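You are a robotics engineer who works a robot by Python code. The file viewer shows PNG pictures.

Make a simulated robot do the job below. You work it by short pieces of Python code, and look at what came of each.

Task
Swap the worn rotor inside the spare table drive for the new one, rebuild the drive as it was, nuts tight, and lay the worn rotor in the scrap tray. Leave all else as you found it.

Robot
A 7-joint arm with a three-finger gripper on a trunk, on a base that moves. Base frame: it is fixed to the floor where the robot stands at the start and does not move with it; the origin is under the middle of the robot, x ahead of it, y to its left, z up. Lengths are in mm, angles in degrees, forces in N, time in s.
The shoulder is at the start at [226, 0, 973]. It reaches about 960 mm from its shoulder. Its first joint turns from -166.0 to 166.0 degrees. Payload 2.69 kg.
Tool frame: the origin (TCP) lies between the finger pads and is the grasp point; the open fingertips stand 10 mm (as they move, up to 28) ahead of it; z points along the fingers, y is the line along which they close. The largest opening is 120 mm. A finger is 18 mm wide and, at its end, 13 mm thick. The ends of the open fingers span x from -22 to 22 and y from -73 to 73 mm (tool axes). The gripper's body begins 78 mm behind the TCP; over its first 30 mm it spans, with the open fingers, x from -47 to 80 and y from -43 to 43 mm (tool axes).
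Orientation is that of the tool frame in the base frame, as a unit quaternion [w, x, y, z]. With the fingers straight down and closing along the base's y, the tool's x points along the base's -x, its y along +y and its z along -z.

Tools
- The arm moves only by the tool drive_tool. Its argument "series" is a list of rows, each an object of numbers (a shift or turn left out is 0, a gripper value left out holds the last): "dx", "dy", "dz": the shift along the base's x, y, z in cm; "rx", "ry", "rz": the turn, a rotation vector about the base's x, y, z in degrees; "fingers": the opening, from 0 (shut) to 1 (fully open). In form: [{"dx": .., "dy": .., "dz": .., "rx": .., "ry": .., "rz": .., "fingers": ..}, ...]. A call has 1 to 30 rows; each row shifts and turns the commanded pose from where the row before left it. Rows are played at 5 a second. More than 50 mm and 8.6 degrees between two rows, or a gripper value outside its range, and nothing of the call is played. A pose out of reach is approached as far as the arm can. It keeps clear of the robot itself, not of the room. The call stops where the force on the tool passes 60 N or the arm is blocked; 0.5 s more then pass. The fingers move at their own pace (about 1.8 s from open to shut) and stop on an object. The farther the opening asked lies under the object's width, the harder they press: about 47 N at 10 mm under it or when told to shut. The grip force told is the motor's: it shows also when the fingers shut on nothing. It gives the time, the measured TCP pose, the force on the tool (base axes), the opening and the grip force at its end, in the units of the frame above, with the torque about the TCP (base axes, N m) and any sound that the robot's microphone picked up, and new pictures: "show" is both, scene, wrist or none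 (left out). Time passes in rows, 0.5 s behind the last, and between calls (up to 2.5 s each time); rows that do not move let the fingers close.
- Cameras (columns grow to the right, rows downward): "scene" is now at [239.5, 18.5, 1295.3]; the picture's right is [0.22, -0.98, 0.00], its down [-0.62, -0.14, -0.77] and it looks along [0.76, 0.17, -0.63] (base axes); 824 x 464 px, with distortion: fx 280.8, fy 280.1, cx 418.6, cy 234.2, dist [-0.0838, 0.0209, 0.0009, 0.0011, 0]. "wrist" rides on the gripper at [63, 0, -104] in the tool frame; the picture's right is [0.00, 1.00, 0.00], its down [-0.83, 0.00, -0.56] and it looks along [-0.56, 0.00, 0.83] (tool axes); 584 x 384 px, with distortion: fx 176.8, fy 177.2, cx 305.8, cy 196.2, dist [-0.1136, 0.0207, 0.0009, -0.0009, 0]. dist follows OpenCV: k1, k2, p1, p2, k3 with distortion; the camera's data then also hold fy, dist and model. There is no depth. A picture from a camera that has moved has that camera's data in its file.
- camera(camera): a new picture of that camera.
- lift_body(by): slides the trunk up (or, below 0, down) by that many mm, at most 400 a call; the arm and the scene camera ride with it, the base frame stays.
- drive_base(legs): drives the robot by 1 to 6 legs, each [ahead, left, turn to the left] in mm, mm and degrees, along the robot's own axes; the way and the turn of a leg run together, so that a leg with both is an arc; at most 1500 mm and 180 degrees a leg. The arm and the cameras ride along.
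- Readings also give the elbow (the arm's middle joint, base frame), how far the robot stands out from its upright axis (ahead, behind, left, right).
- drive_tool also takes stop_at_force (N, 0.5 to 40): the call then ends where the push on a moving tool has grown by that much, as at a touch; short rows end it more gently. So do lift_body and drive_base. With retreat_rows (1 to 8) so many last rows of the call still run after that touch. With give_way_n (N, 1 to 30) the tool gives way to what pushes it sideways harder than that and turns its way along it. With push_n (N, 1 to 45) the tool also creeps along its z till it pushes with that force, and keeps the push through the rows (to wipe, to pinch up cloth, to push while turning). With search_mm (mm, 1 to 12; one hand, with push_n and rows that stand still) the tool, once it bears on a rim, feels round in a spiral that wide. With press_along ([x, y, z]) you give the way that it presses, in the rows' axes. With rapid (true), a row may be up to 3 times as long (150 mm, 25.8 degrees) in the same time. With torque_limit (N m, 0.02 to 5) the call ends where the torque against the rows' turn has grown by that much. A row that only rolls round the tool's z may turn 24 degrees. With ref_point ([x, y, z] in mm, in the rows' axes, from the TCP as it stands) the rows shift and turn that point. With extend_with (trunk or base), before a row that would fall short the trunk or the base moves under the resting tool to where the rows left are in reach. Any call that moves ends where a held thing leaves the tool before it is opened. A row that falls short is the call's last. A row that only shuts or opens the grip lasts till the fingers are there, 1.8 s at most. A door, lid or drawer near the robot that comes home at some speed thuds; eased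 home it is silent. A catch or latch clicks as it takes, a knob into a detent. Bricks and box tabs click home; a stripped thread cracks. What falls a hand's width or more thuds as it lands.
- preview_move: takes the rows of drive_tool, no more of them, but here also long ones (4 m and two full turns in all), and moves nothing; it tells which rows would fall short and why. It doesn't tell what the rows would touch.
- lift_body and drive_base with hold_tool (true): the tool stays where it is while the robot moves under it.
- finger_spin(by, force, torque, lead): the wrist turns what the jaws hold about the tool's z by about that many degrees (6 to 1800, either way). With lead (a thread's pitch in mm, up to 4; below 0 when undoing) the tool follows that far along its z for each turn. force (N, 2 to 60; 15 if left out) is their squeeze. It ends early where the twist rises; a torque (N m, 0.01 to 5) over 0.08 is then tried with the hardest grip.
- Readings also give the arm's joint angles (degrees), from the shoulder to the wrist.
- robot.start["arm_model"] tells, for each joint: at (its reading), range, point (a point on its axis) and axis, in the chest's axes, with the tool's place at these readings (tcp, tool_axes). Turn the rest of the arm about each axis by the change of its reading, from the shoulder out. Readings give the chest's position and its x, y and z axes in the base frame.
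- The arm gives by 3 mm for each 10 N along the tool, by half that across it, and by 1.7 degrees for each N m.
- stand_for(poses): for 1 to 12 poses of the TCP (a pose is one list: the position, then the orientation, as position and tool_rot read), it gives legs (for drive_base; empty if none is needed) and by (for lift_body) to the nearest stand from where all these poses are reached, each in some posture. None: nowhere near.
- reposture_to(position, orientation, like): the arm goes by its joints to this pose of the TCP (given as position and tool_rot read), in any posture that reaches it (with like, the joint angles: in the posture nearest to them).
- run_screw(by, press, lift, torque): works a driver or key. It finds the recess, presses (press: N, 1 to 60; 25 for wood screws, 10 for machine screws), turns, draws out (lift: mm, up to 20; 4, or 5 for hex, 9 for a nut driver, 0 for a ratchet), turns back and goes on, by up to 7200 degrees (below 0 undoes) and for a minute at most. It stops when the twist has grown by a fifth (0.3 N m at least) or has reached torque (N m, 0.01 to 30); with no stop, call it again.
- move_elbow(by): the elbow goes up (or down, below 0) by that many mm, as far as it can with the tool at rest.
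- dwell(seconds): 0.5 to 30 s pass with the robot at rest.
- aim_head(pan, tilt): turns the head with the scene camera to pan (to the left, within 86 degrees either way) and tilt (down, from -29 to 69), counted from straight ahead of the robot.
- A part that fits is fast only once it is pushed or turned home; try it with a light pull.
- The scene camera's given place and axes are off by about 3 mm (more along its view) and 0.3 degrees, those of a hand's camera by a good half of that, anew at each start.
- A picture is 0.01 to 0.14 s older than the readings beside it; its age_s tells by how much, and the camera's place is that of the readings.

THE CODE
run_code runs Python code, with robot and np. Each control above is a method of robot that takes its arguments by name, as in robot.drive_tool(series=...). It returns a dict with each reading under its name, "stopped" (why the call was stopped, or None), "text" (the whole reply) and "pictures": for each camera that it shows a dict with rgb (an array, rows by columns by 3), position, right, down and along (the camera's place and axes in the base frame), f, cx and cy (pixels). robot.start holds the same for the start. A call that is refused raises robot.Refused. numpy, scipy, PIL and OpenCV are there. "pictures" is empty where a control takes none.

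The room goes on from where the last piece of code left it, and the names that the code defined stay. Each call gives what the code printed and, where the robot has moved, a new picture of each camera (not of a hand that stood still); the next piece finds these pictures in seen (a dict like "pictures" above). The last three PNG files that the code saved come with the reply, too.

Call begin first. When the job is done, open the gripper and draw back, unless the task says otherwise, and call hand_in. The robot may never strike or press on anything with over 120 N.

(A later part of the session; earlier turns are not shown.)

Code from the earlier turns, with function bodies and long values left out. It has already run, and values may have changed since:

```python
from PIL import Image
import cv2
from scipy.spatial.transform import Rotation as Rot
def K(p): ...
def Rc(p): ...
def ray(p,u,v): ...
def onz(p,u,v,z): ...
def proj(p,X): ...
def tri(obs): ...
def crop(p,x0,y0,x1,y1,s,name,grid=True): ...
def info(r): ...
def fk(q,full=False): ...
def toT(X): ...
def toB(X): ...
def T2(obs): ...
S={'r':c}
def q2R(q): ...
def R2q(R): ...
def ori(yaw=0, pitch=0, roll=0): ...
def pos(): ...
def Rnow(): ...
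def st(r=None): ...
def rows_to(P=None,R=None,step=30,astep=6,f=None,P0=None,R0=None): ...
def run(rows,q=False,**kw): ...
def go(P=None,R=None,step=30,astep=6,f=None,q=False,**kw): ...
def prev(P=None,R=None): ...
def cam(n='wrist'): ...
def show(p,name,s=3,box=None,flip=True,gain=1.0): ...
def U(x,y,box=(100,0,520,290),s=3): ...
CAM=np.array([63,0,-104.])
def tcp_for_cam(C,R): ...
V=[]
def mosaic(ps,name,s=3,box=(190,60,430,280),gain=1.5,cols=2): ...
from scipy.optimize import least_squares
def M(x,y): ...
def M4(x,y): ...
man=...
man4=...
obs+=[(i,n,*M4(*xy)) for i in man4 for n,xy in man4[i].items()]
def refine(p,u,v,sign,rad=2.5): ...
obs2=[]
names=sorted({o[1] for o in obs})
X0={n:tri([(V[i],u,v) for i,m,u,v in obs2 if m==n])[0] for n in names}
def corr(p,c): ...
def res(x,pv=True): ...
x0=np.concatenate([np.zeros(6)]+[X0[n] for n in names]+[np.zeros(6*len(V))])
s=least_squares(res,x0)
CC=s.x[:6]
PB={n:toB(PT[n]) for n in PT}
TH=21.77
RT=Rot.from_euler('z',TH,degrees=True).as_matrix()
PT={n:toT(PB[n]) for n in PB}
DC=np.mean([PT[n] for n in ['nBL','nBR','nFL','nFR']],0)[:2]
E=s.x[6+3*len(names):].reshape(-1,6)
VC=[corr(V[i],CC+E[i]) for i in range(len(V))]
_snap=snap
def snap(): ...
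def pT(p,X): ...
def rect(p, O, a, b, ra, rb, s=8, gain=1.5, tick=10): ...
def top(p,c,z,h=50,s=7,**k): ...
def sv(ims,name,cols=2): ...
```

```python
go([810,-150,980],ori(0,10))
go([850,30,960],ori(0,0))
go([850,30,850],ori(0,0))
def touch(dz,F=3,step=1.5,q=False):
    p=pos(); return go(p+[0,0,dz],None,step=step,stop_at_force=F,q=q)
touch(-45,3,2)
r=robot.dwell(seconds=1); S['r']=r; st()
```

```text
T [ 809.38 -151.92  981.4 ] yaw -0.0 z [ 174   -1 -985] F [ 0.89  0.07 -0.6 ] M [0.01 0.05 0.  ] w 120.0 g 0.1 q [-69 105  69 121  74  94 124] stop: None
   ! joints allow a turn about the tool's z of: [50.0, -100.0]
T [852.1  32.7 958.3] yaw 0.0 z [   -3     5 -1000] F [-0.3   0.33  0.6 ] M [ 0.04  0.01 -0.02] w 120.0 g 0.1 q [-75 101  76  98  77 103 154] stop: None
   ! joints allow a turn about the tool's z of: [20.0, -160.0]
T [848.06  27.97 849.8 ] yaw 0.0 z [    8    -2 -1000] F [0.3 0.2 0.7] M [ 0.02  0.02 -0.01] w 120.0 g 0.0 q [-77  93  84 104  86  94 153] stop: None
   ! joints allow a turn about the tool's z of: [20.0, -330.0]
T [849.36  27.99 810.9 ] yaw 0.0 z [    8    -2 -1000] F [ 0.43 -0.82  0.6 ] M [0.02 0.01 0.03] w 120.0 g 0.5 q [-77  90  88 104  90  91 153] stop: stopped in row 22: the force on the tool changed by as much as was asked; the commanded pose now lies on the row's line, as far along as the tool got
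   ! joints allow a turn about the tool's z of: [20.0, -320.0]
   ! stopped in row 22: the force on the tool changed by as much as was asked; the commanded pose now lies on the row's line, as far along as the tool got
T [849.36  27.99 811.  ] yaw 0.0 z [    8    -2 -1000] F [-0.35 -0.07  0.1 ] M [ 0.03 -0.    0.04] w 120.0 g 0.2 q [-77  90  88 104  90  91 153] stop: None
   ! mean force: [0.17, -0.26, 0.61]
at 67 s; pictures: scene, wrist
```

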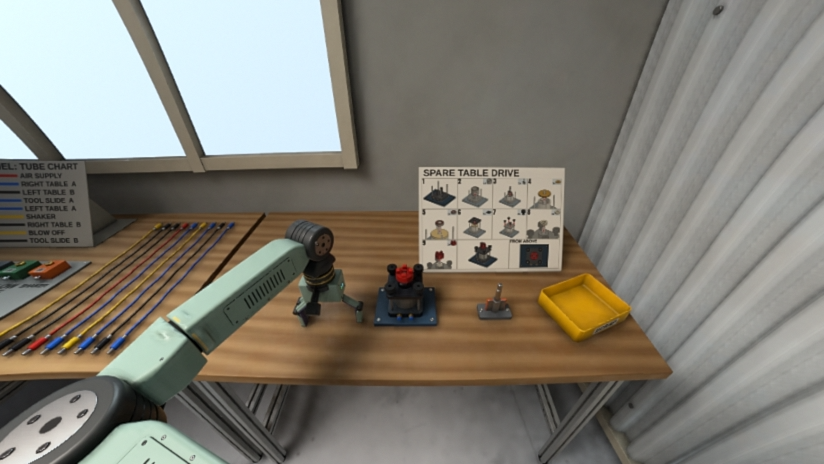

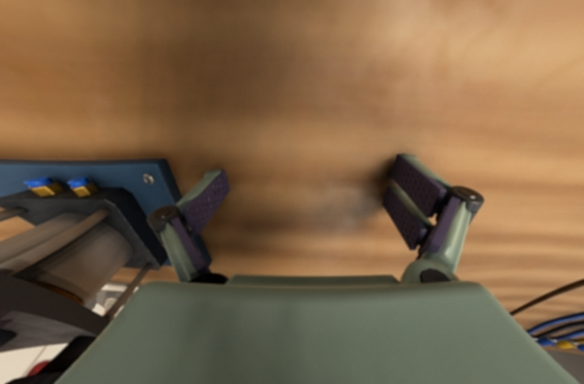

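```python
def st(r=None):
    r=r or S['r']
    Rt=RT.T@q2R(r['tool_rot'])
    yaw=np.degrees(np.arctan2(-Rt[0,1],Rt[1,1]))
    print('T',toT(r['position']),'yaw %.1f'%yaw,'z',np.round(Rt[:2,2]*1000).astype(int),'F',np.round(toT(r['contact_force']),1),'M',toT(r['wrist_torque']),'w',r['grip_width'],'g',r['grasp_force'],'q7',round(r['joint angles'][6]), 'STOP' if r['stopped'] else '')
    for l in r['text'].split('\n'):
        if not any(l.startswith(k) for k in ['time','position','tool_rot','contact_force','wrist_torque','grip_width','grasp_force','joint angles','elbow','trunk travel','robot x','stands out','chest ','head pan','joints allow']): print('   !',l.replace('; the commanded pose now lies on the row\'s line, as far along as the tool got',''))
def fine(P,R=None,n=4,tol=0.35,q=False,**kw):
    for i in range(n):
        e=np.linalg.norm(np.array(P)-pos()); a=0 if R is None else np.degrees(Rot.from_matrix(R@Rnow().T).magnitude())
        if e<tol and a<0.25: break
        r=go(P,R,q=True,**kw)
        if r['stopped']: break
    if not q: st()
def grip(w,q=False,n=1):
    return run([{'fingers':float(np.clip(w/120,0,1))}]+[{}]*n,q=q)
GP={}
for w in (90,60,40,20,0):
    go([850,30,845],ori(0),q=True); grip(w,q=True); fine([850,30,835],ori(0))
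    GP[w]=snap()
    touch(-22,2.5,1.0)
go([850,30,850],ori(0))
mosaic([GP[w] for w in GP],'a.png',s=2,box=(190,100,430,290),cols=3)
```

```text
T [849.86  28.97 836.7 ] yaw 0.0 z [6 1] F [-0.   0.4  0.3] M [ 0.02 -0.02  0.03] w 90.2 g 0.0 q7 153 
T [850.56  29.12 821.2 ] yaw 0.0 z [6 1] F [-0.8  0.2  0.1] M [0.04 0.03 0.  ] w 90.2 g 0.7 q7 153 STOP
   ! stopped in row 17: the force on the tool changed by as much as was asked
T [850.24  31.29 833.9 ] yaw 0.0 z [-2  0] F [-0.6 -0.9 -0.1] M [ 0.02 -0.01  0.04] w 60.1 g 0.0 q7 153 
T [849.43  30.86 826.3 ] yaw 0.1 z [-2  0] F [-0.4  0.5  0.3] M [-0.01 -0.03  0.01] w 60.1 g 0.1 q7 153 STOP
   ! stopped in row 9: the force on the tool changed by as much as was asked
T [848.93  29.88 834.8 ] yaw 0.1 z [0 2] F [ 0.4 -0.1  0.2] M [-0.01 -0.02  0.01] w 39.6 g 0.0 q7 153 
T [848.5   30.16 829.1 ] yaw 0.1 z [0 2] F [0.3 0.1 0.3] M [ 0.02 -0.03 -0.02] w 39.6 g 0.0 q7 153 STOP
   ! stopped in row 10: the force on the tool changed by as much as was asked
T [849.08  29.71 836.2 ] yaw 0.1 z [0 2] F [ 0.2  0.2 -0.5] M [ 0.01 -0.02  0.  ] w 20.2 g 0.0 q7 153 
T [849.56  29.84 828.1 ] yaw 0.1 z [0 2] F [-0.7  0.5  1.4] M [-0.02  0.01 -0.01] w 20.2 g 0.0 q7 153 STOP
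   ! stopped in row 12: the force on the tool changed by as much as was asked
T [849.73  30.53 832.9 ] yaw 0.1 z [-1 -6] F [-0.6 -0.7  1.1] M [0.03 0.03 0.  ] w 0.0 g 38.6 q7 153 
T [849.07  31.33 826.9 ] yaw 0.1 z [-1 -6] F [-1.  -0.1  0.6] M [ 0.02 -0.01 -0.02] w 0.0 g 37.6 q7 153 STOP
   ! stopped in row 11: the force on the tool changed by as much as was asked
T [851.58  29.25 848.7 ] yaw -0.2 z [7 3] F [ 0.1  0.7 -0.1] M [-0.06  0.   -0.02] w 0.0 g 38.1 q7 153
at 101 s; pictures: scene, wrist, a.png
```

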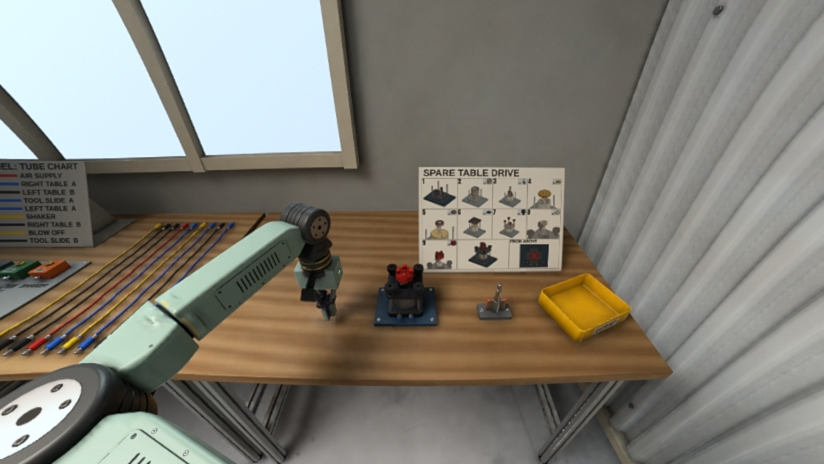

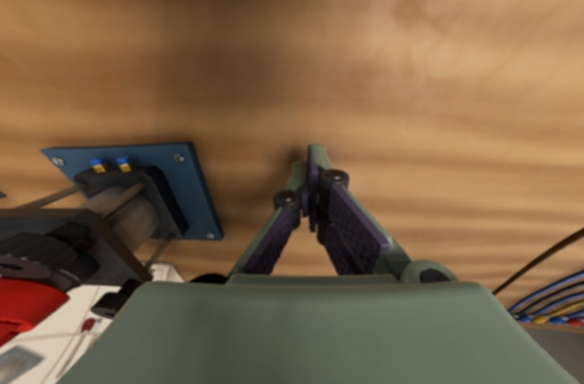

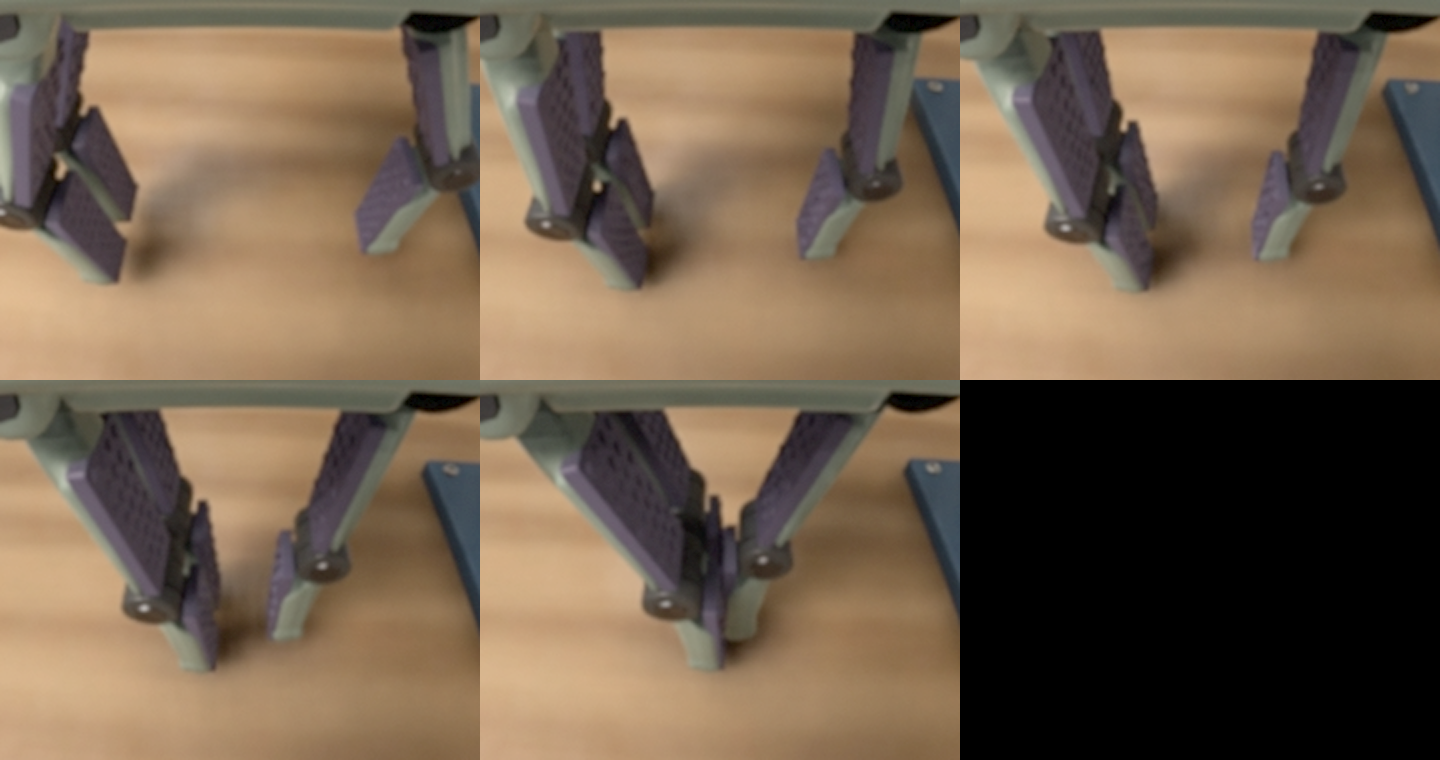

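```python
TIPW=[0,20,40,60,90,120];TIPZ=[26,27.5,28,25.5,20,10]
def tip(w): return float(np.interp(w,TIPW,TIPZ))
go([850,30,990],ori(0),f=1,q=True); go([DC[0],DC[1],990],ori(0))
def vis_pose(p):
    # camera pose correction from the known features (nut holes, plate screws)
    ob=[]
    for n in PT:
        if n=='sh': continue
        u,v=pT(p,PT[n])[0]; ob.append((n,*refine(p,u,v,-1 if n[0]=='n' else 1,rad=2.5 if n[0]=='n' else 3.2)))
    return ob
log=[]
cmd=np.zeros(3)
for d in [(0,0,0),(0,0,0),(1,0,0),(1,0,0),(1,0,0),(-1,0,0),(-1,0,0),(-1,0,0),(0,1,0),(0,1,0),(0,-1,0),(0,-1,0),(0,0,5),(0,0,-5),(0,20,0),(0,-20,0)]:
    v=toB(d)/10; cmd+=d
    run([dict(dx=v[0],dy=v[1],dz=v[2])],q=True)
    p=snap(); ob=vis_pose(p)
    if not log: pref=p
    # shift of the nuts as seen with the reference camera pose
    sh=np.mean([toT(onz(pref,u,v,909.3))-PT[n] for n,u,v in ob if n[0]=='n'],0)
    log.append(1)
    print(cmd,'read',pos()-[DC[0],DC[1],990],np.round((RT.T@Rnow())[:2,2]*1000),'seen',-sh[:2], 'cam',toT(p['position'])-toT(pref['position']))
```

```text
T [ 888.8  -149.07  989.2 ] yaw -0.1 z [-4  1] F [-0.8  0.3 -0.2] M [-0.03  0.03  0.01] w 119.7 g 0.0 q7 134 
[0. 0. 0.] read [-0.76 -0.49 -1.3 ] [-2. -2.] seen [ 0.1  -0.36] cam [0. 0. 0.]
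[0. 0. 0.] read [-0.72 -0.4  -1.3 ] [-2. -2.] seen [ 0.06 -0.26] cam [-0.02  0.22  0.  ]
[1. 0. 0.] read [ 0.34 -0.71 -0.5 ] [-2. -2.] seen [ 0.96 -0.3 ] cam [ 0.82 -0.65  0.9 ]
[2. 0. 0.] read [ 2.42  0.18 -0.5 ] [-2. -2.] seen [ 2.02 -0.08] cam [ 2.34 -0.07  1.3 ]
[3. 0. 0.] read [ 1.88 -0.9  -1.3 ] [-2. -2.] seen [ 3.03 -0.16] cam [ 2.83 -1.56 -0.59]
[2. 0. 0.] read [ 2.6   0.64 -0.8 ] [-2. -2.] seen [ 2.03 -0.11] cam [2.41 0.11 0.11]
[1. 0. 0.] read [ 0.6   0.47 -0.2 ] [-2. -2.] seen [ 0.96 -0.13] cam [1.22 0.37 0.5 ]
[0. 0. 0.] read [-0.94  0.12 -1.4 ] [-2. -2.] seen [ 0.21 -0.21] cam [ 0.65 -0.26 -0.4 ]
[0. 1. 0.] read [ 0.1   1.11 -3.1 ] [-2. -2.] seen [0.13 0.63] cam [-0.3   0.87 -0.7 ]
[0. 2. 0.] read [-0.15  2.39 -1.7 ] [-2. -2.] seen [0.32 1.72] cam [ 0.56  2.47 -0.19]
[0. 1. 0.] read [-0.11  0.86 -1.5 ] [-2. -2.] seen [0.3  0.76] cam [-0.39 -0.16 -0.39]
[0. 0. 0.] read [-1.59  0.38 -0.7 ] [-2. -2.] seen [ 0.3  -0.27] cam [ 0.41  0.48 -1.09]
[0. 0. 5.] read [-0.78 -0.27  4.6 ] [-2. -2.] seen [ 1.25 -0.27] cam [-0.58  0.44  5.61]
[0. 0. 0.] read [ 0.73 -1.09 -2.2 ] [-2. -2.] seen [-0.18 -0.43] cam [ 0.33 -0.24 -0.3 ]
[ 0. 20.  0.] read [-0.73 18.45 -1.2 ] [0. 0.] seen [-0.29 19.34] cam [ 0.66 20.52 -1.3 ]
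[0. 0. 0.] read [-0.35 -2.16 -1.4 ] [-2.  2.] seen [-0.06 -0.32] cam [-0.15 -1.45  1.2 ]
at 113 s; pictures: scene, wrist
```

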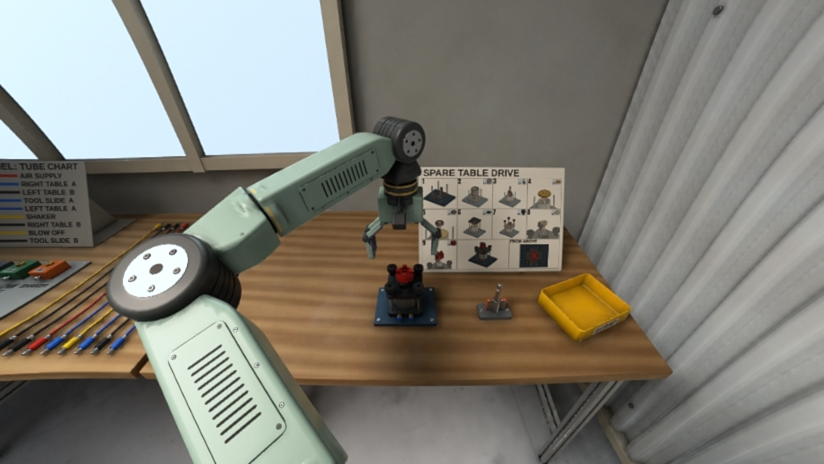

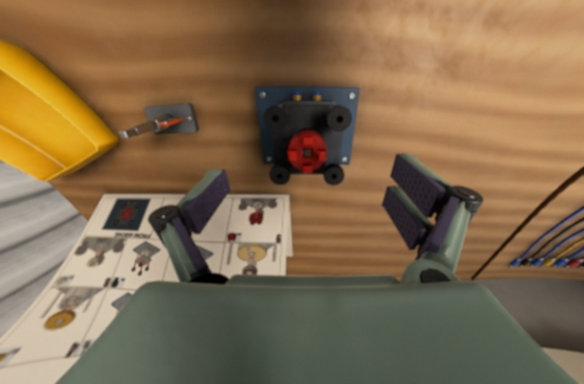

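```python
class Est: pass
G=Est(); G.P=pos(); G.R=Rnow(); G.V=np.eye(3)*0.4; G.W=0.04; G.last=None; G.lastc=None
ca,sa=np.cos(np.radians(33.75)),np.sin(np.radians(33.75))
RM=np.array([[0,1,0],[-ca,0,-sa],[-sa,0,ca]]).T   # camera axes in the tool frame
_m=[( p['R'].T@(np.array(p['position'])-p['tcp']), Rot.from_matrix(RM.T@p['R'].T@Rc(p)).as_rotvec(degrees=True)) for p in V]
print('mount',np.mean([m[0] for m in _m],0),np.mean([m[1] for m in _m],0),np.std([m[0] for m in _m],0),np.std([m[1] for m in _m],0))
def upd(P,R,F=None,M=None,sig=0.65):
    var=sig**2; wv=0.17**2
    if F is not None and np.linalg.norm(F)>2.2:
        z=RT.T@G.R[:,2]; Fa=F@z; P=P-(0.3*Fa*z+0.15*(F-Fa*z)); var+=(0.1*np.linalg.norm(F))**2; wv+=(0.03*np.linalg.norm(F))**2
    if M is not None and np.linalg.norm(M)>0.1: wv+=(1.7*np.linalg.norm(M))**2
    Kg=G.V@np.linalg.inv(G.V+var*np.eye(3)); G.P=G.P+Kg@(P-G.P); G.V=(np.eye(3)-Kg)@G.V
    k=G.W/(G.W+wv); G.R=Rot.from_rotvec(k*Rot.from_matrix(R@G.R.T).as_rotvec()).as_matrix()@G.R; G.W*=1-k
def take(r,force=False):
    S['r']=r; P=toT(r['position'])
    if force or G.last is None or np.linalg.norm(P-G.last)>0.25:
        upd(P,q2R(r['tool_rot']),toT(r['contact_force']),toT(r['wrist_torque']))
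    G.last=P
def lost(r,v=400.,w=400.):
    G.V=G.V+np.eye(3)*v; G.W+=w; take(r,True)
def st(r=None):
    r=r or S['r']
    Rt=RT.T@G.R; yaw=np.degrees(np.arctan2(-Rt[0,1],Rt[1,1]))
    print('cmd',G.P,'yaw %.1f'%yaw,'tilt',np.round(np.degrees(Rt[:2,2]),1),'| read',np.round(toT(r['position']),1),'F',np.round(toT(r['contact_force']),1),'M',toT(r['wrist_torque']),'w',r['grip_width'],'g',r['grasp_force'],'q7',round(r['joint angles'][6]), 'STOP' if r['stopped'] else '')
    for l in r['text'].split('\n'):
        if not any(l.startswith(k) for k in ['time','position','tool_rot','contact_force','wrist_torque','grip_width','grasp_force','joint angles','elbow','trunk travel','robot x','stands out','chest ','head pan','joints allow']): print('   !',l.replace('; the commanded pose now lies on the row\'s line, as far along as the tool got',''))
def run(rows,q=False,**kw):
    for i in range(0,len(rows),30):
        ch=rows[i:i+30]
        r=robot.drive_tool(series=ch,**kw)
        d=toT(np.sum([[w.get(k,0) for k in('dx','dy','dz')] for w in ch],0)*10)
        Rr=np.eye(3)
        for w in ch: Rr=Rot.from_rotvec([w.get(k,0) for k in('rx','ry','rz')],degrees=True).as_matrix()@Rr
        ang=np.degrees(Rot.from_matrix(Rr).magnitude()); L=np.linalg.norm(d)
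        G.P=G.P+d; G.R=Rr@G.R
        G.V=G.V+np.eye(3)*((0.03)**2+(0.002*L)**2+(0.002*ang)**2); G.W+=0.01**2+(0.0003*L)**2+(0.001*ang)**2
        short='out of reach' in r['text']
        if short or any(k in kw for k in('give_way_n','search_mm')): lost(r)
        elif 'push_n' in kw:
            z=RT.T@G.R[:,2]; G.V=G.V+np.outer(z,z)*1e4
            if r['stopped']: G.V=G.V+np.outer(d,d)*100; G.W+=ang**2*100
            take(r,True)
        elif r['stopped']:
            G.V=G.V+np.outer(d,d)*100+np.eye(3)*0.02; G.W+=ang**2*100; take(r,True)
        else: take(r)
        if r['stopped'] or short: break
    if not q or short or (r['stopped'] and 'stop_at_force' not in kw): st(r)
    return r
def go(P=None,R=None,step=30,astep=6,f=None,q=False,**kw):
    return run(rows_to(P,R,step,astep,f,P0=G.P,R0=G.R),q=q,**kw)
def rel(d,step=10,**kw): return go(G.P+np.array(d,float),None,step=step,**kw)
def touch(dz,F=3,step=1.0,q=False): return rel([0,0,dz],step=step,stop_at_force=F,q=q)
def settle(P,R,n=3,amp=(0,0,2)):
    # small up and down steps give fresh readings
    P=np.array(P,float)
    for i in range(n):
        go(P+np.array(amp),R,q=True); camread(); go(P,R,q=True); camread()
    go(P,R,q=True)
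def camread():
    p=robot.camera(camera='wrist')['pictures']['wrist']
    R=Rc(p)@RM.T; P=toT(np.array(p['position'])-G.R@CAM)
    if G.lastc is None or np.linalg.norm(toT(p['position'])-G.lastc)>0.25:
        F=toT(S['r']['contact_force'])
        upd(P,R,F,toT(S['r']['wrist_torque']),sig=0.75)
    G.lastc=toT(p['position']); return p
def mk(p,P,R,c):
    q=dict(p); q['position']=toB(P)+R@CAM; q['right'],q['down'],q['along']=(R@RM).T
    q=corr(q,c); q['P']=np.array(P);q['R']=R.copy(); return q
def snap():
    p=camread(); q=mk(p,G.P,G.R,CC); q['w']=S['r']['grip_width']; return q
settle([DC[0],DC[1],985],ori(0),4); st(); print(np.sqrt(np.diag(G.V)),np.sqrt(G.W))
W=[]
for yaw,off in [(0,(0,0,0)),(0,(-40,0,0)),(0,(20,30,-15)),(45,(0,0,-15)),(90,(0,0,0)),(90,(0,-40,0)),(135,(0,0,-15)),(180,(0,0,0)),(180,(40,0,0)),(225,(0,0,-15)),(270,(0,0,0)),(270,(0,40,0)),(180,(0,0,40)),(90,(0,0,40)),(0,(0,0,40))]:
    P=np.array([DC[0],DC[1],985])+off
    go(P,ori(yaw),astep=8,q=True); go(P,ori(yaw),q=True); W.append(snap())
st()
```

```text
mount [  63.21   -0.03 -104.42] [-0.01  0.18 -0.2 ] [0.86 1.2  0.88] [0.07 0.12 0.08]
cmd [ 889.95 -148.9   985.01] yaw -0.0 tilt [-0.  0.] | read [ 889.5 -149.5  985.2] F [ 0.6  0.3 -0.7] M [-0.01 -0.03  0.01] w 119.7 g 0.1 q7 134 
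[0.18 0.18 0.18] 0.04484543159137781
cmd [ 889.95 -148.58 1024.93] yaw 0.0 tilt [-0. -0.] | read [ 889.7 -147.9 1024.7] F [-1.1  0.5 -0.9] M [ 0.01 -0.   -0.02] w 119.7 g 0.1 q7 135
at 145 s; pictures: scene, wrist
```

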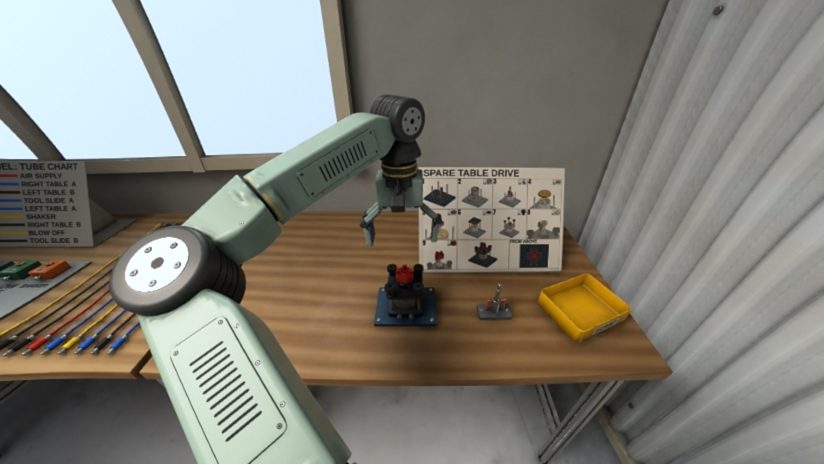

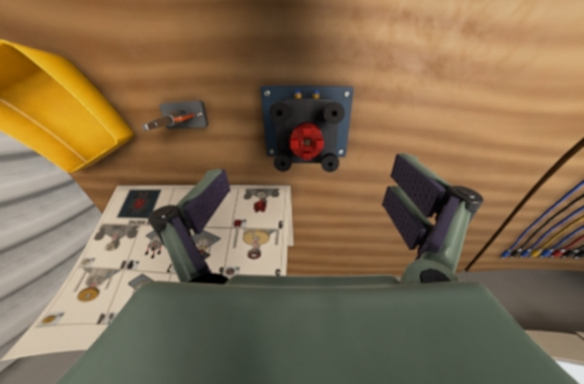

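```python
def bright(p,u,v):
    # centroid of a screw head against the blue plate, by red channel
    g=p['rgb'][...,0].astype(float)
    for _ in range(4):
        yy,xx=np.mgrid[int(v)-5:int(v)+7,int(u)-5:int(u)+7]
        d=np.hypot(xx-u,yy-v); w=g[yy,xx]; bg=np.median(w[(d>3.2)&(d<4.6)])
        w=np.clip((w-bg)/25,0,1)*np.clip(4.2-d,0,1)
        if w.sum()<3: return None
        u,v=(w*xx).sum()/w.sum(),(w*yy).sum()/w.sum()
    return u,v
ob=[]
for i,p in enumerate(W):
    for n in PT:
        if n=='sh': continue
        u,v=pT(p,PT[n])[0]
        if n[0]=='n': a=refine(p,u,v,-1)
        else:
            # skip screws hidden by the drive
            C=toT(p['position']); hid=any(np.all(np.abs((PT[n]+(C-PT[n])*(z-PT[n][2])/(C[2]-PT[n][2]))[:2]-DC)<47) for z in (830,880,885,900,909))
            a=None if hid else bright(p,u,v)
        if a and np.hypot(a[0]-u,a[1]-v)<2.2: ob.append((i,n,*a))
nm=sorted({o[1] for o in ob}); print(len(ob))
def res2(x):
    c=x[:6]; X=x[6:6+3*len(nm)].reshape(-1,3); e=x[6+3*len(nm):].reshape(-1,6)
    P=[mk(W[i],W[i]['P'],W[i]['R'],c+e[i]) for i in range(len(W))]
    out=[(pT(P[i],X[nm.index(n)])[0]-[u,v])/0.2 for i,n,u,v in ob]
    return np.concatenate(out+[c[:3]/0.5,c[3:]/3,(e[:,:3]/0.04).ravel(),(e[:,3:]/0.2).ravel()])
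s2=least_squares(res2,np.concatenate([CC]+[PT[n] for n in nm]+[np.zeros(6*len(W))]),loss='soft_l1')
print('rms',np.sqrt(np.mean(s2.fun[:2*len(ob)]**2))*.2, s2.x[:6], 'sd',np.sqrt(np.diag(np.linalg.inv(s2.jac.T@s2.jac)))[:9])
PT2={n:X for n,X in zip(nm,s2.x[6:6+3*len(nm)].reshape(-1,3))}
for n in PT2: print(n,PT2[n])
print(s2.x[6+3*len(nm):].reshape(-1,6))
```

```text
91
rms 0.1474988747285994 [-0.02  0.19 -0.32 -2.1   1.36  1.1 ] sd [0.1  0.14 0.19 0.35 1.9  2.79 0.2  0.22 3.43]
nBL [ 922.22 -118.02  910.24]
nBR [ 922.08 -181.4   910.07]
nFL [ 858.75 -118.04  910.44]
nFR [ 858.61 -181.38  910.17]
sBL [939.08 -85.66 813.65]
sBR [ 939.51 -213.81  812.66]
sFL [841.6  -85.69 813.8 ]
sFR [ 841.34 -212.77  814.34]
[[ 0.   -0.    0.01 -0.1   0.1  -0.12]
 [ 0.02 -0.02 -0.   -0.21 -0.21 -0.05]
 [-0.03 -0.02 -0.02 -0.77  0.21  0.05]
 [-0.06  0.   -0.04 -0.05  0.31  0.11]
 [-0.01 -0.01 -0.01 -0.07  0.4  -0.04]
 [ 0.    0.01 -0.    0.1   0.07 -0.  ]
 [ 0.01  0.01  0.    0.1  -0.23  0.06]
 [-0.04  0.01  0.01  0.13  0.08  0.07]
 [-0.03  0.    0.01 -0.06  0.15  0.01]
 [ 0.02  0.02 -0.01  0.2  -0.21 -0.09]
 [ 0.1   0.    0.01  0.03 -0.16 -0.08]
 [ 0.03 -0.    0.01 -0.   -0.42  0.03]
 [ 0.   -0.   -0.    0.02 -0.03  0.06]
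 [-0.    0.02  0.03  0.13  0.05 -0.01]
 [ 0.01 -0.    0.01  0.02 -0.12 -0.  ]]
at 145 s; pictures: none, as the robot has not moved
```

```python
ALL=[(p,p['P'],p['R'],0.05,0.3) for p in W]
for p in V:
    R=(Rot.from_matrix([p['R'],Rc(p)@RM.T]).mean()).as_matrix()
    P=(toT(p['tcp'])+toT(np.array(p['position'])-R@CAM))/2
    ALL.append((p,P,R,0.12,0.5))
oball=ob+[(i+len(W),n,u,v) for i,n,u,v in obs2]
nm=sorted({o[1] for o in oball})
sr=np.array([[a[3]]*3+[a[4]]*3 for a in ALL])
def res3(x):
    c=x[:6]; X=x[6:6+3*len(nm)].reshape(-1,3); e=x[6+3*len(nm):].reshape(-1,6)
    P=[mk(a[0],a[1],a[2],c+e[i]) for i,a in enumerate(ALL)]
    out=[(pT(P[i],X[nm.index(n)])[0]-[u,v])/0.2 for i,n,u,v in oball]
    return np.concatenate(out+[c[:3]/0.3,c[3:]/2,(e/sr).ravel()])
s3=least_squares(res3,np.concatenate([CC]+[PT[n] for n in nm]+[np.zeros(6*len(ALL))]),loss='soft_l1',max_nfev=15)
print('rms',np.sqrt(np.mean(s3.fun[:2*len(oball)]**2))*.2, s3.x[:6], 'sd',np.sqrt(np.diag(np.linalg.inv(s3.jac.T@s3.jac)))[:9])
PT={n:X for n,X in zip(nm,s3.x[6:6+3*len(nm)].reshape(-1,3))}
for n in PT: print(n,PT[n])
CC=s3.x[:6]; DC=np.mean([PT[n] for n in ['nBL','nBR','nFL','nFR']],0)[:2]; print(DC)
settle([DC[0],DC[1],975],ori(0),3); st()
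p=snap()
print(np.mean([toT(onz(p,*refine(p,*pT(p,PT[n])[0],-1),PT[n][2]))-PT[n] for n in PT if n[0]=='n'],0))
```

```text
rms 0.16353745896386496 [-0.09  0.1  -0.18 -1.9   0.76  1.03] sd [0.07 0.1  0.13 0.28 0.67 1.16 0.19 0.2  0.99]
nBL [ 922.38 -117.86  909.01]
nBR [ 922.03 -181.58  908.95]
nFL [ 858.57 -117.66  909.13]
nFR [ 858.25 -181.36  908.98]
sBL [939.38 -85.49 812.48]
sBR [ 939.26 -213.91  813.05]
sFL [841.53 -85.38 813.81]
sFR [ 841.05 -212.84  814.1 ]
sh [ 890.18 -149.38  920.2 ]
[ 890.31 -149.61]
cmd [ 890.31 -149.61  975.  ] yaw 0.0 tilt [ 0. -0.] | read [ 889.6 -149.7  974.5] F [-0.  -0.3 -0.4] M [ 0.    0.01 -0.04] w 119.7 g 0.1 q7 133 
[-0.   0.2  0. ]
at 149 s; pictures: scene, wrist
```

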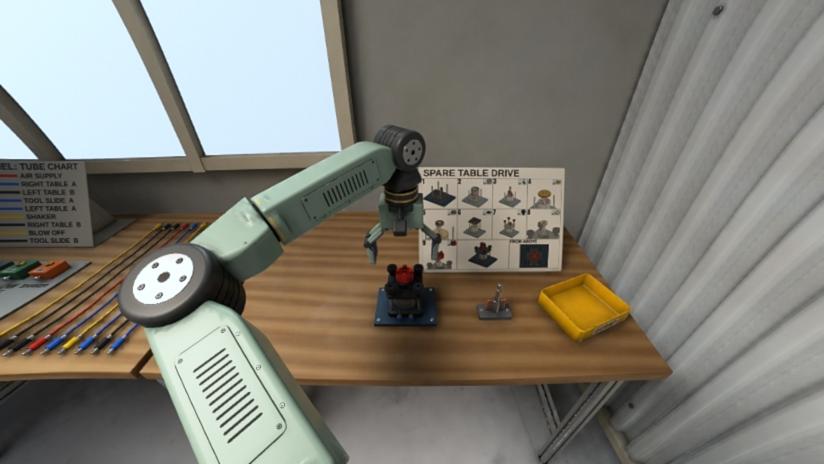

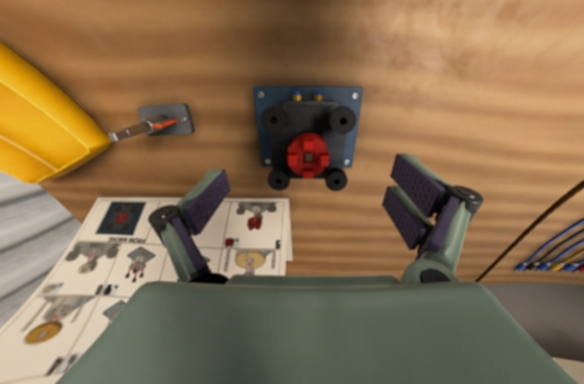

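```python
grip(54,q=True)
go([DC[0],DC[1],939.5],ori(0),step=3,stop_at_force=5)
p1=snap()
grip(32,n=3)
p2=snap()
mosaic([p1,p2],'a.png',s=4,box=(220,90,400,280))
```

```text
cmd [ 890.29 -149.57  939.47] yaw -0.0 tilt [0. 0.] | read [ 890.  -149.   939.1] F [ 0.1 -0.4 -1. ] M [-0.06  0.   -0.01] w 53.5 g 0.1 q7 132 
cmd [ 890.28 -149.52  939.45] yaw 0.0 tilt [ 0.1 -0. ] | read [ 890.  -149.1  939.2] F [ 0.1  0.2 -0.1] M [-0.01 -0.04 -0.02] w 39.4 g 26.9 q7 132 
   ! mean force: [0.09, -0.18, 0.09]
at 155 s; pictures: scene, wrist, a.png
```

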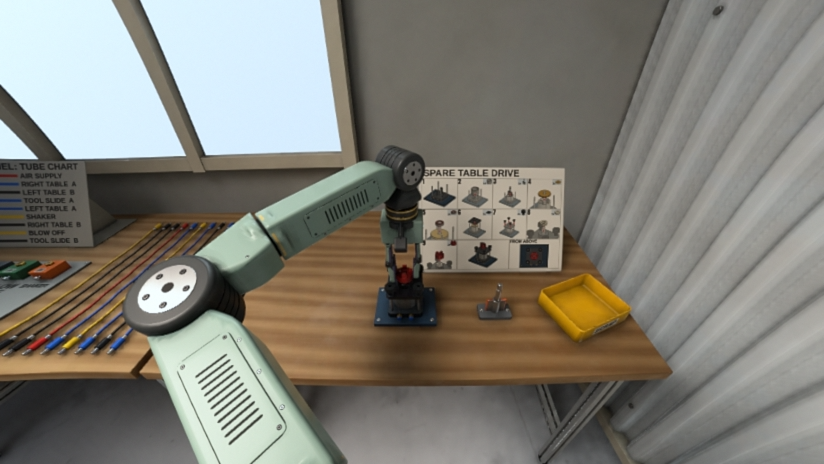

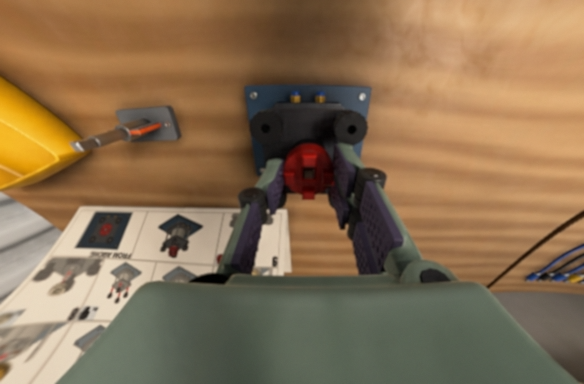

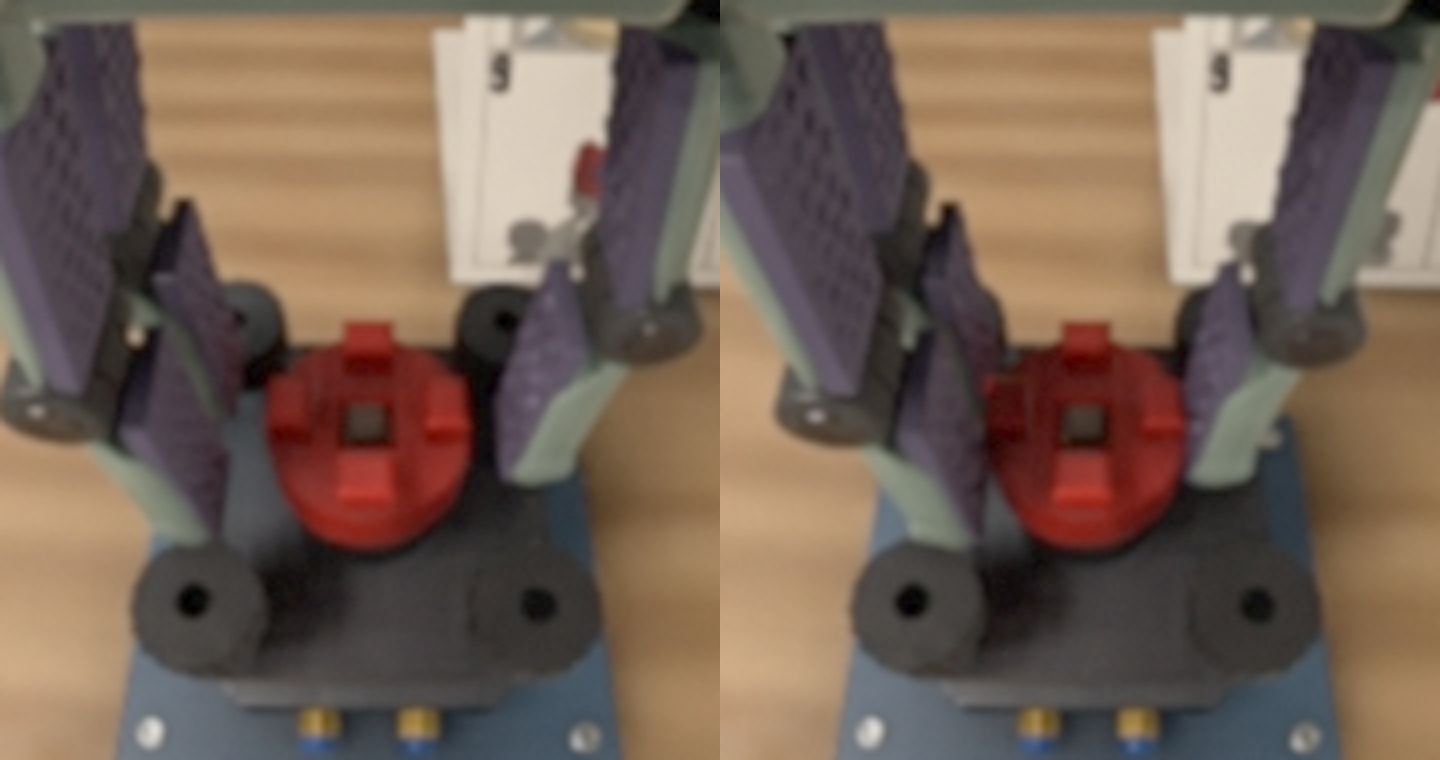

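```python
REF={'coup':p2}
for i in range(4): rel([0,0,2],step=1,stop_at_force=12)
rel([0,0,22],step=2,stop_at_force=12)
p3=snap(); mosaic([p2,p3],'a.png',s=4,box=(220,90,400,280))
```

```text
cmd [ 890.37 -149.54  941.39] yaw -0.0 tilt [ 0.1 -0. ] | read [ 891.6 -149.8  940.6] F [-0.8 -1.2 -0.4] M [ 0.01 -0.02 -0.01] w 39.4 g 27.0 q7 133 
cmd [ 890.4  -149.54  943.36] yaw -0.0 tilt [ 0.1 -0. ] | read [ 890.7 -149.6  942.9] F [-0.1  0.   0.7] M [0.   0.   0.01] w 39.4 g 26.9 q7 133 
cmd [ 890.4  -149.59  945.36] yaw -0.0 tilt [ 0.1 -0. ] | read [ 890.5 -150.3  945.4] F [ 0.5  0.4 -0.9] M [-0.02  0.01 -0.02] w 39.4 g 26.6 q7 133 
cmd [ 890.4  -149.59  947.31] yaw -0.0 tilt [ 0.1 -0. ] | read [ 890.4 -149.6  946.5] F [ 0.3  0.1 -1.1] M [-0.03 -0.01 -0.03] w 39.4 g 26.8 q7 133 
cmd [ 890.3  -149.6   969.24] yaw -0.0 tilt [ 0.2 -0. ] | read [ 888.9 -149.7  968.3] F [ 0.7  1.  -1.6] M [ 0.04 -0.03 -0.03] w 39.4 g 26.4 q7 133
at 160 s; pictures: scene, wrist, a.png
```

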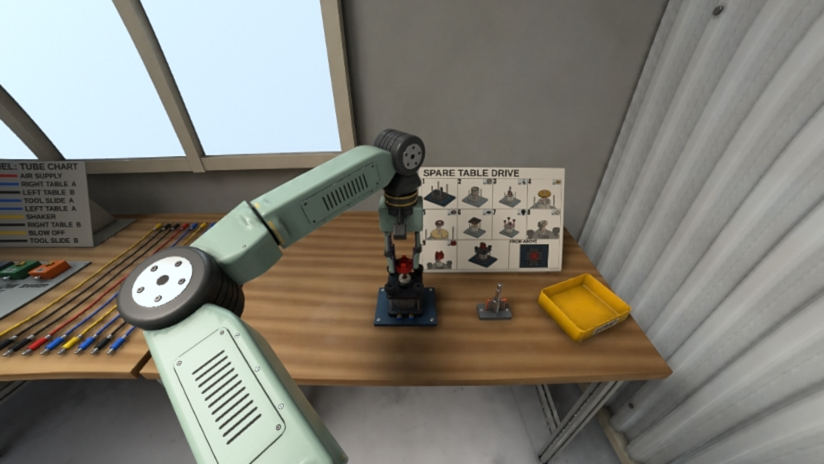

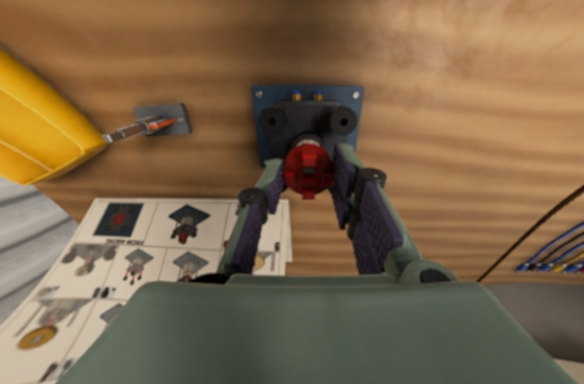

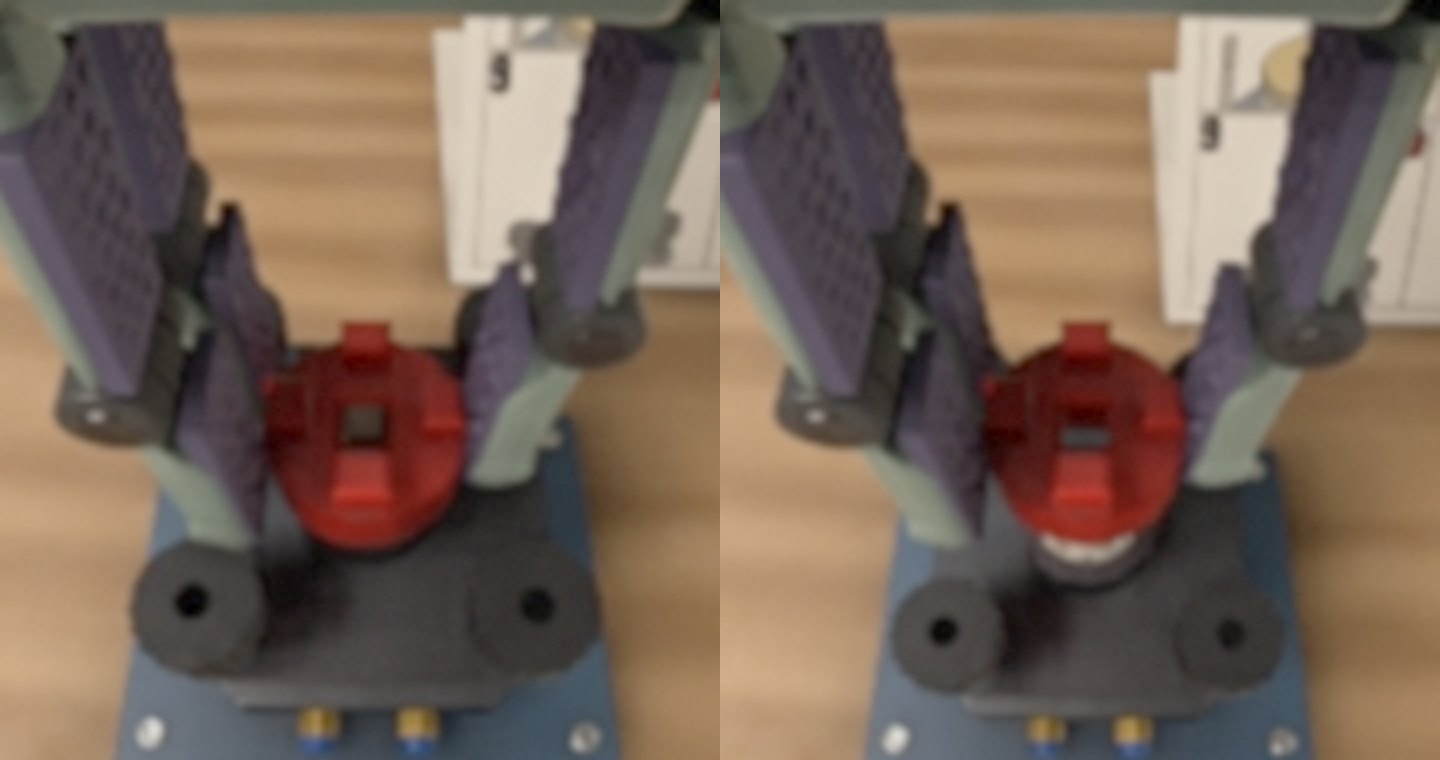

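```python
PARK={}
go([DC[0],DC[1],985],ori(0),q=True)
go([950,0,985],ori(0),q=True)
go([950,0,850],ori(0),step=20,q=True)
settle([950,0,843],ori(0),2); st()
pa=snap()
touch(-14,3,0.8)
pb=snap(); mosaic([pa,pb],'a.png',s=4,box=(220,90,400,280))
```

```text
cmd [950.   0. 843.] yaw 0.0 tilt [ 0. -0.] | read [950.3  -0.7 843.4] F [-0.  -0.3 -0.8] M [-0.03 -0.02  0.03] w 39.4 g 27.1 q7 156 
cmd [949.97   0.04 831.8 ] yaw -0.0 tilt [0. 0.] | read [949.7   0.3 831.8] F [-0.4 -0.   1. ] M [ 0.03 -0.    0.  ] w 39.4 g 27.1 q7 156 STOP
   ! stopped in row 17: the force on the tool changed by as much as was asked
at 171 s; pictures: scene, wrist, a.png
```

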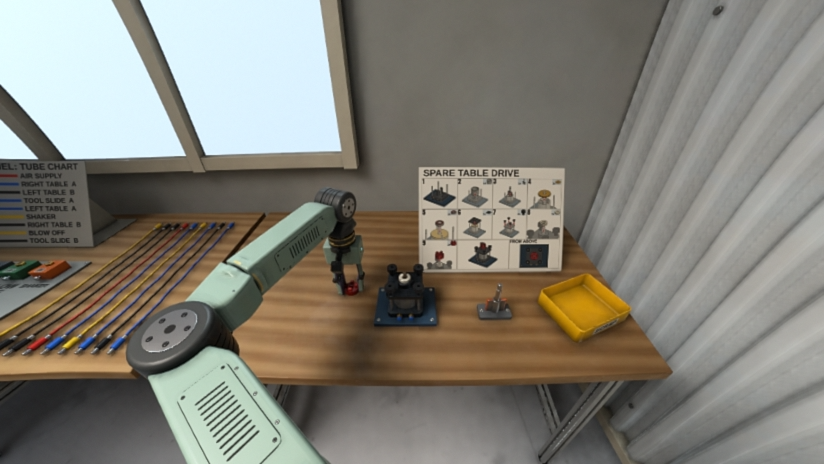

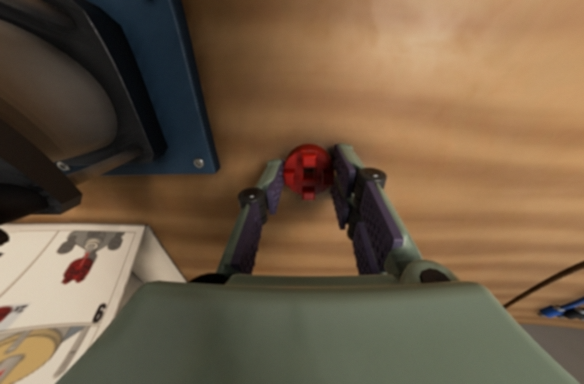

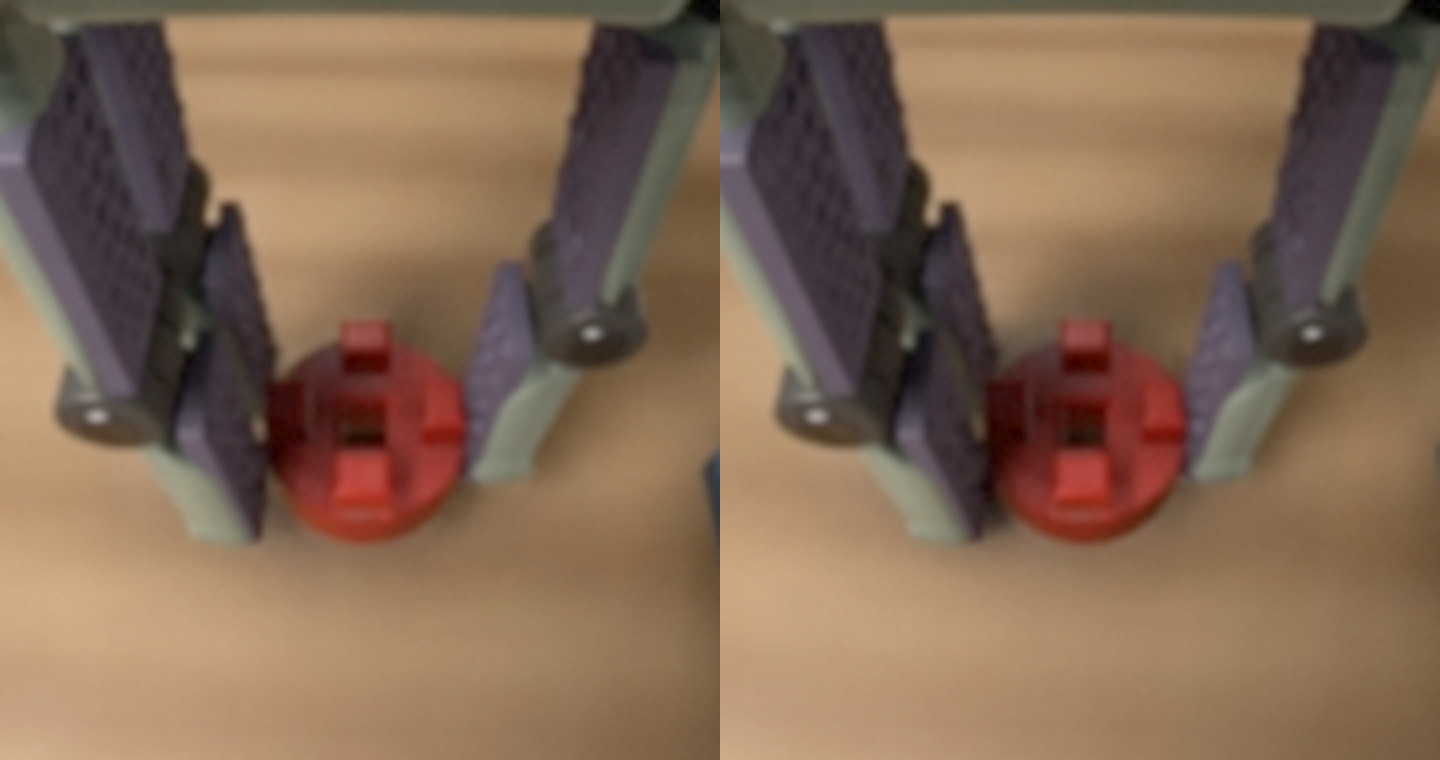

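```python
PARK['coup']=dict(P=G.P.copy(),R=G.R.copy(),w=39.4,src=np.array([890.28,-149.52,939.45]))
grip(54); pc=snap(); PARK['coup']['pic']=pc
rel([0,0,30],step=5,q=True); go([950,0,985],ori(0),q=True)
go([DC[0],DC[1],985],ori(0),f=0.7,q=True); go([DC[0],DC[1],960],ori(0),step=10); a1=snap()
go([DC[0]-60,DC[1],950],ori(0,25),step=15); a2=snap()
mosaic([pc,a1],'a.png',s=4,box=(220,90,400,280))
sv([rect(a2,[DC[0],DC[1],0],[0,-1,0],[0,0,1],(-35,35),(865,935),10,gain=1.5),top(a1,DC,905,35,10)],'b.png')
```

```text
cmd [949.91   0.02 831.85] yaw -0.0 tilt [0. 0.] | read [949.7   0.3 831.8] F [ 0.7 -0.6  0. ] M [-0.01  0.   -0.02] w 54.3 g 0.1 q7 156 
   ! mean force: [0.2, -0.2, 0.19]
cmd [ 890.14 -149.64  960.  ] yaw -0.0 tilt [-0. -0.] | read [ 889.6 -149.7  960. ] F [-0.4 -0.6 -1.2] M [-0.01 -0.01  0.01] w 84.5 g 0.1 q7 133 
cmd [ 830.34 -149.8   950.15] yaw -0.0 tilt [24.3 -0. ] | read [ 830.5 -150.6  950.7] F [ 0.9  0.6 -0.3] M [ 0.04 -0.01  0.02] w 84.5 g 0.2 q7 119
at 179 s; pictures: scene, wrist, a.png, b.png
```

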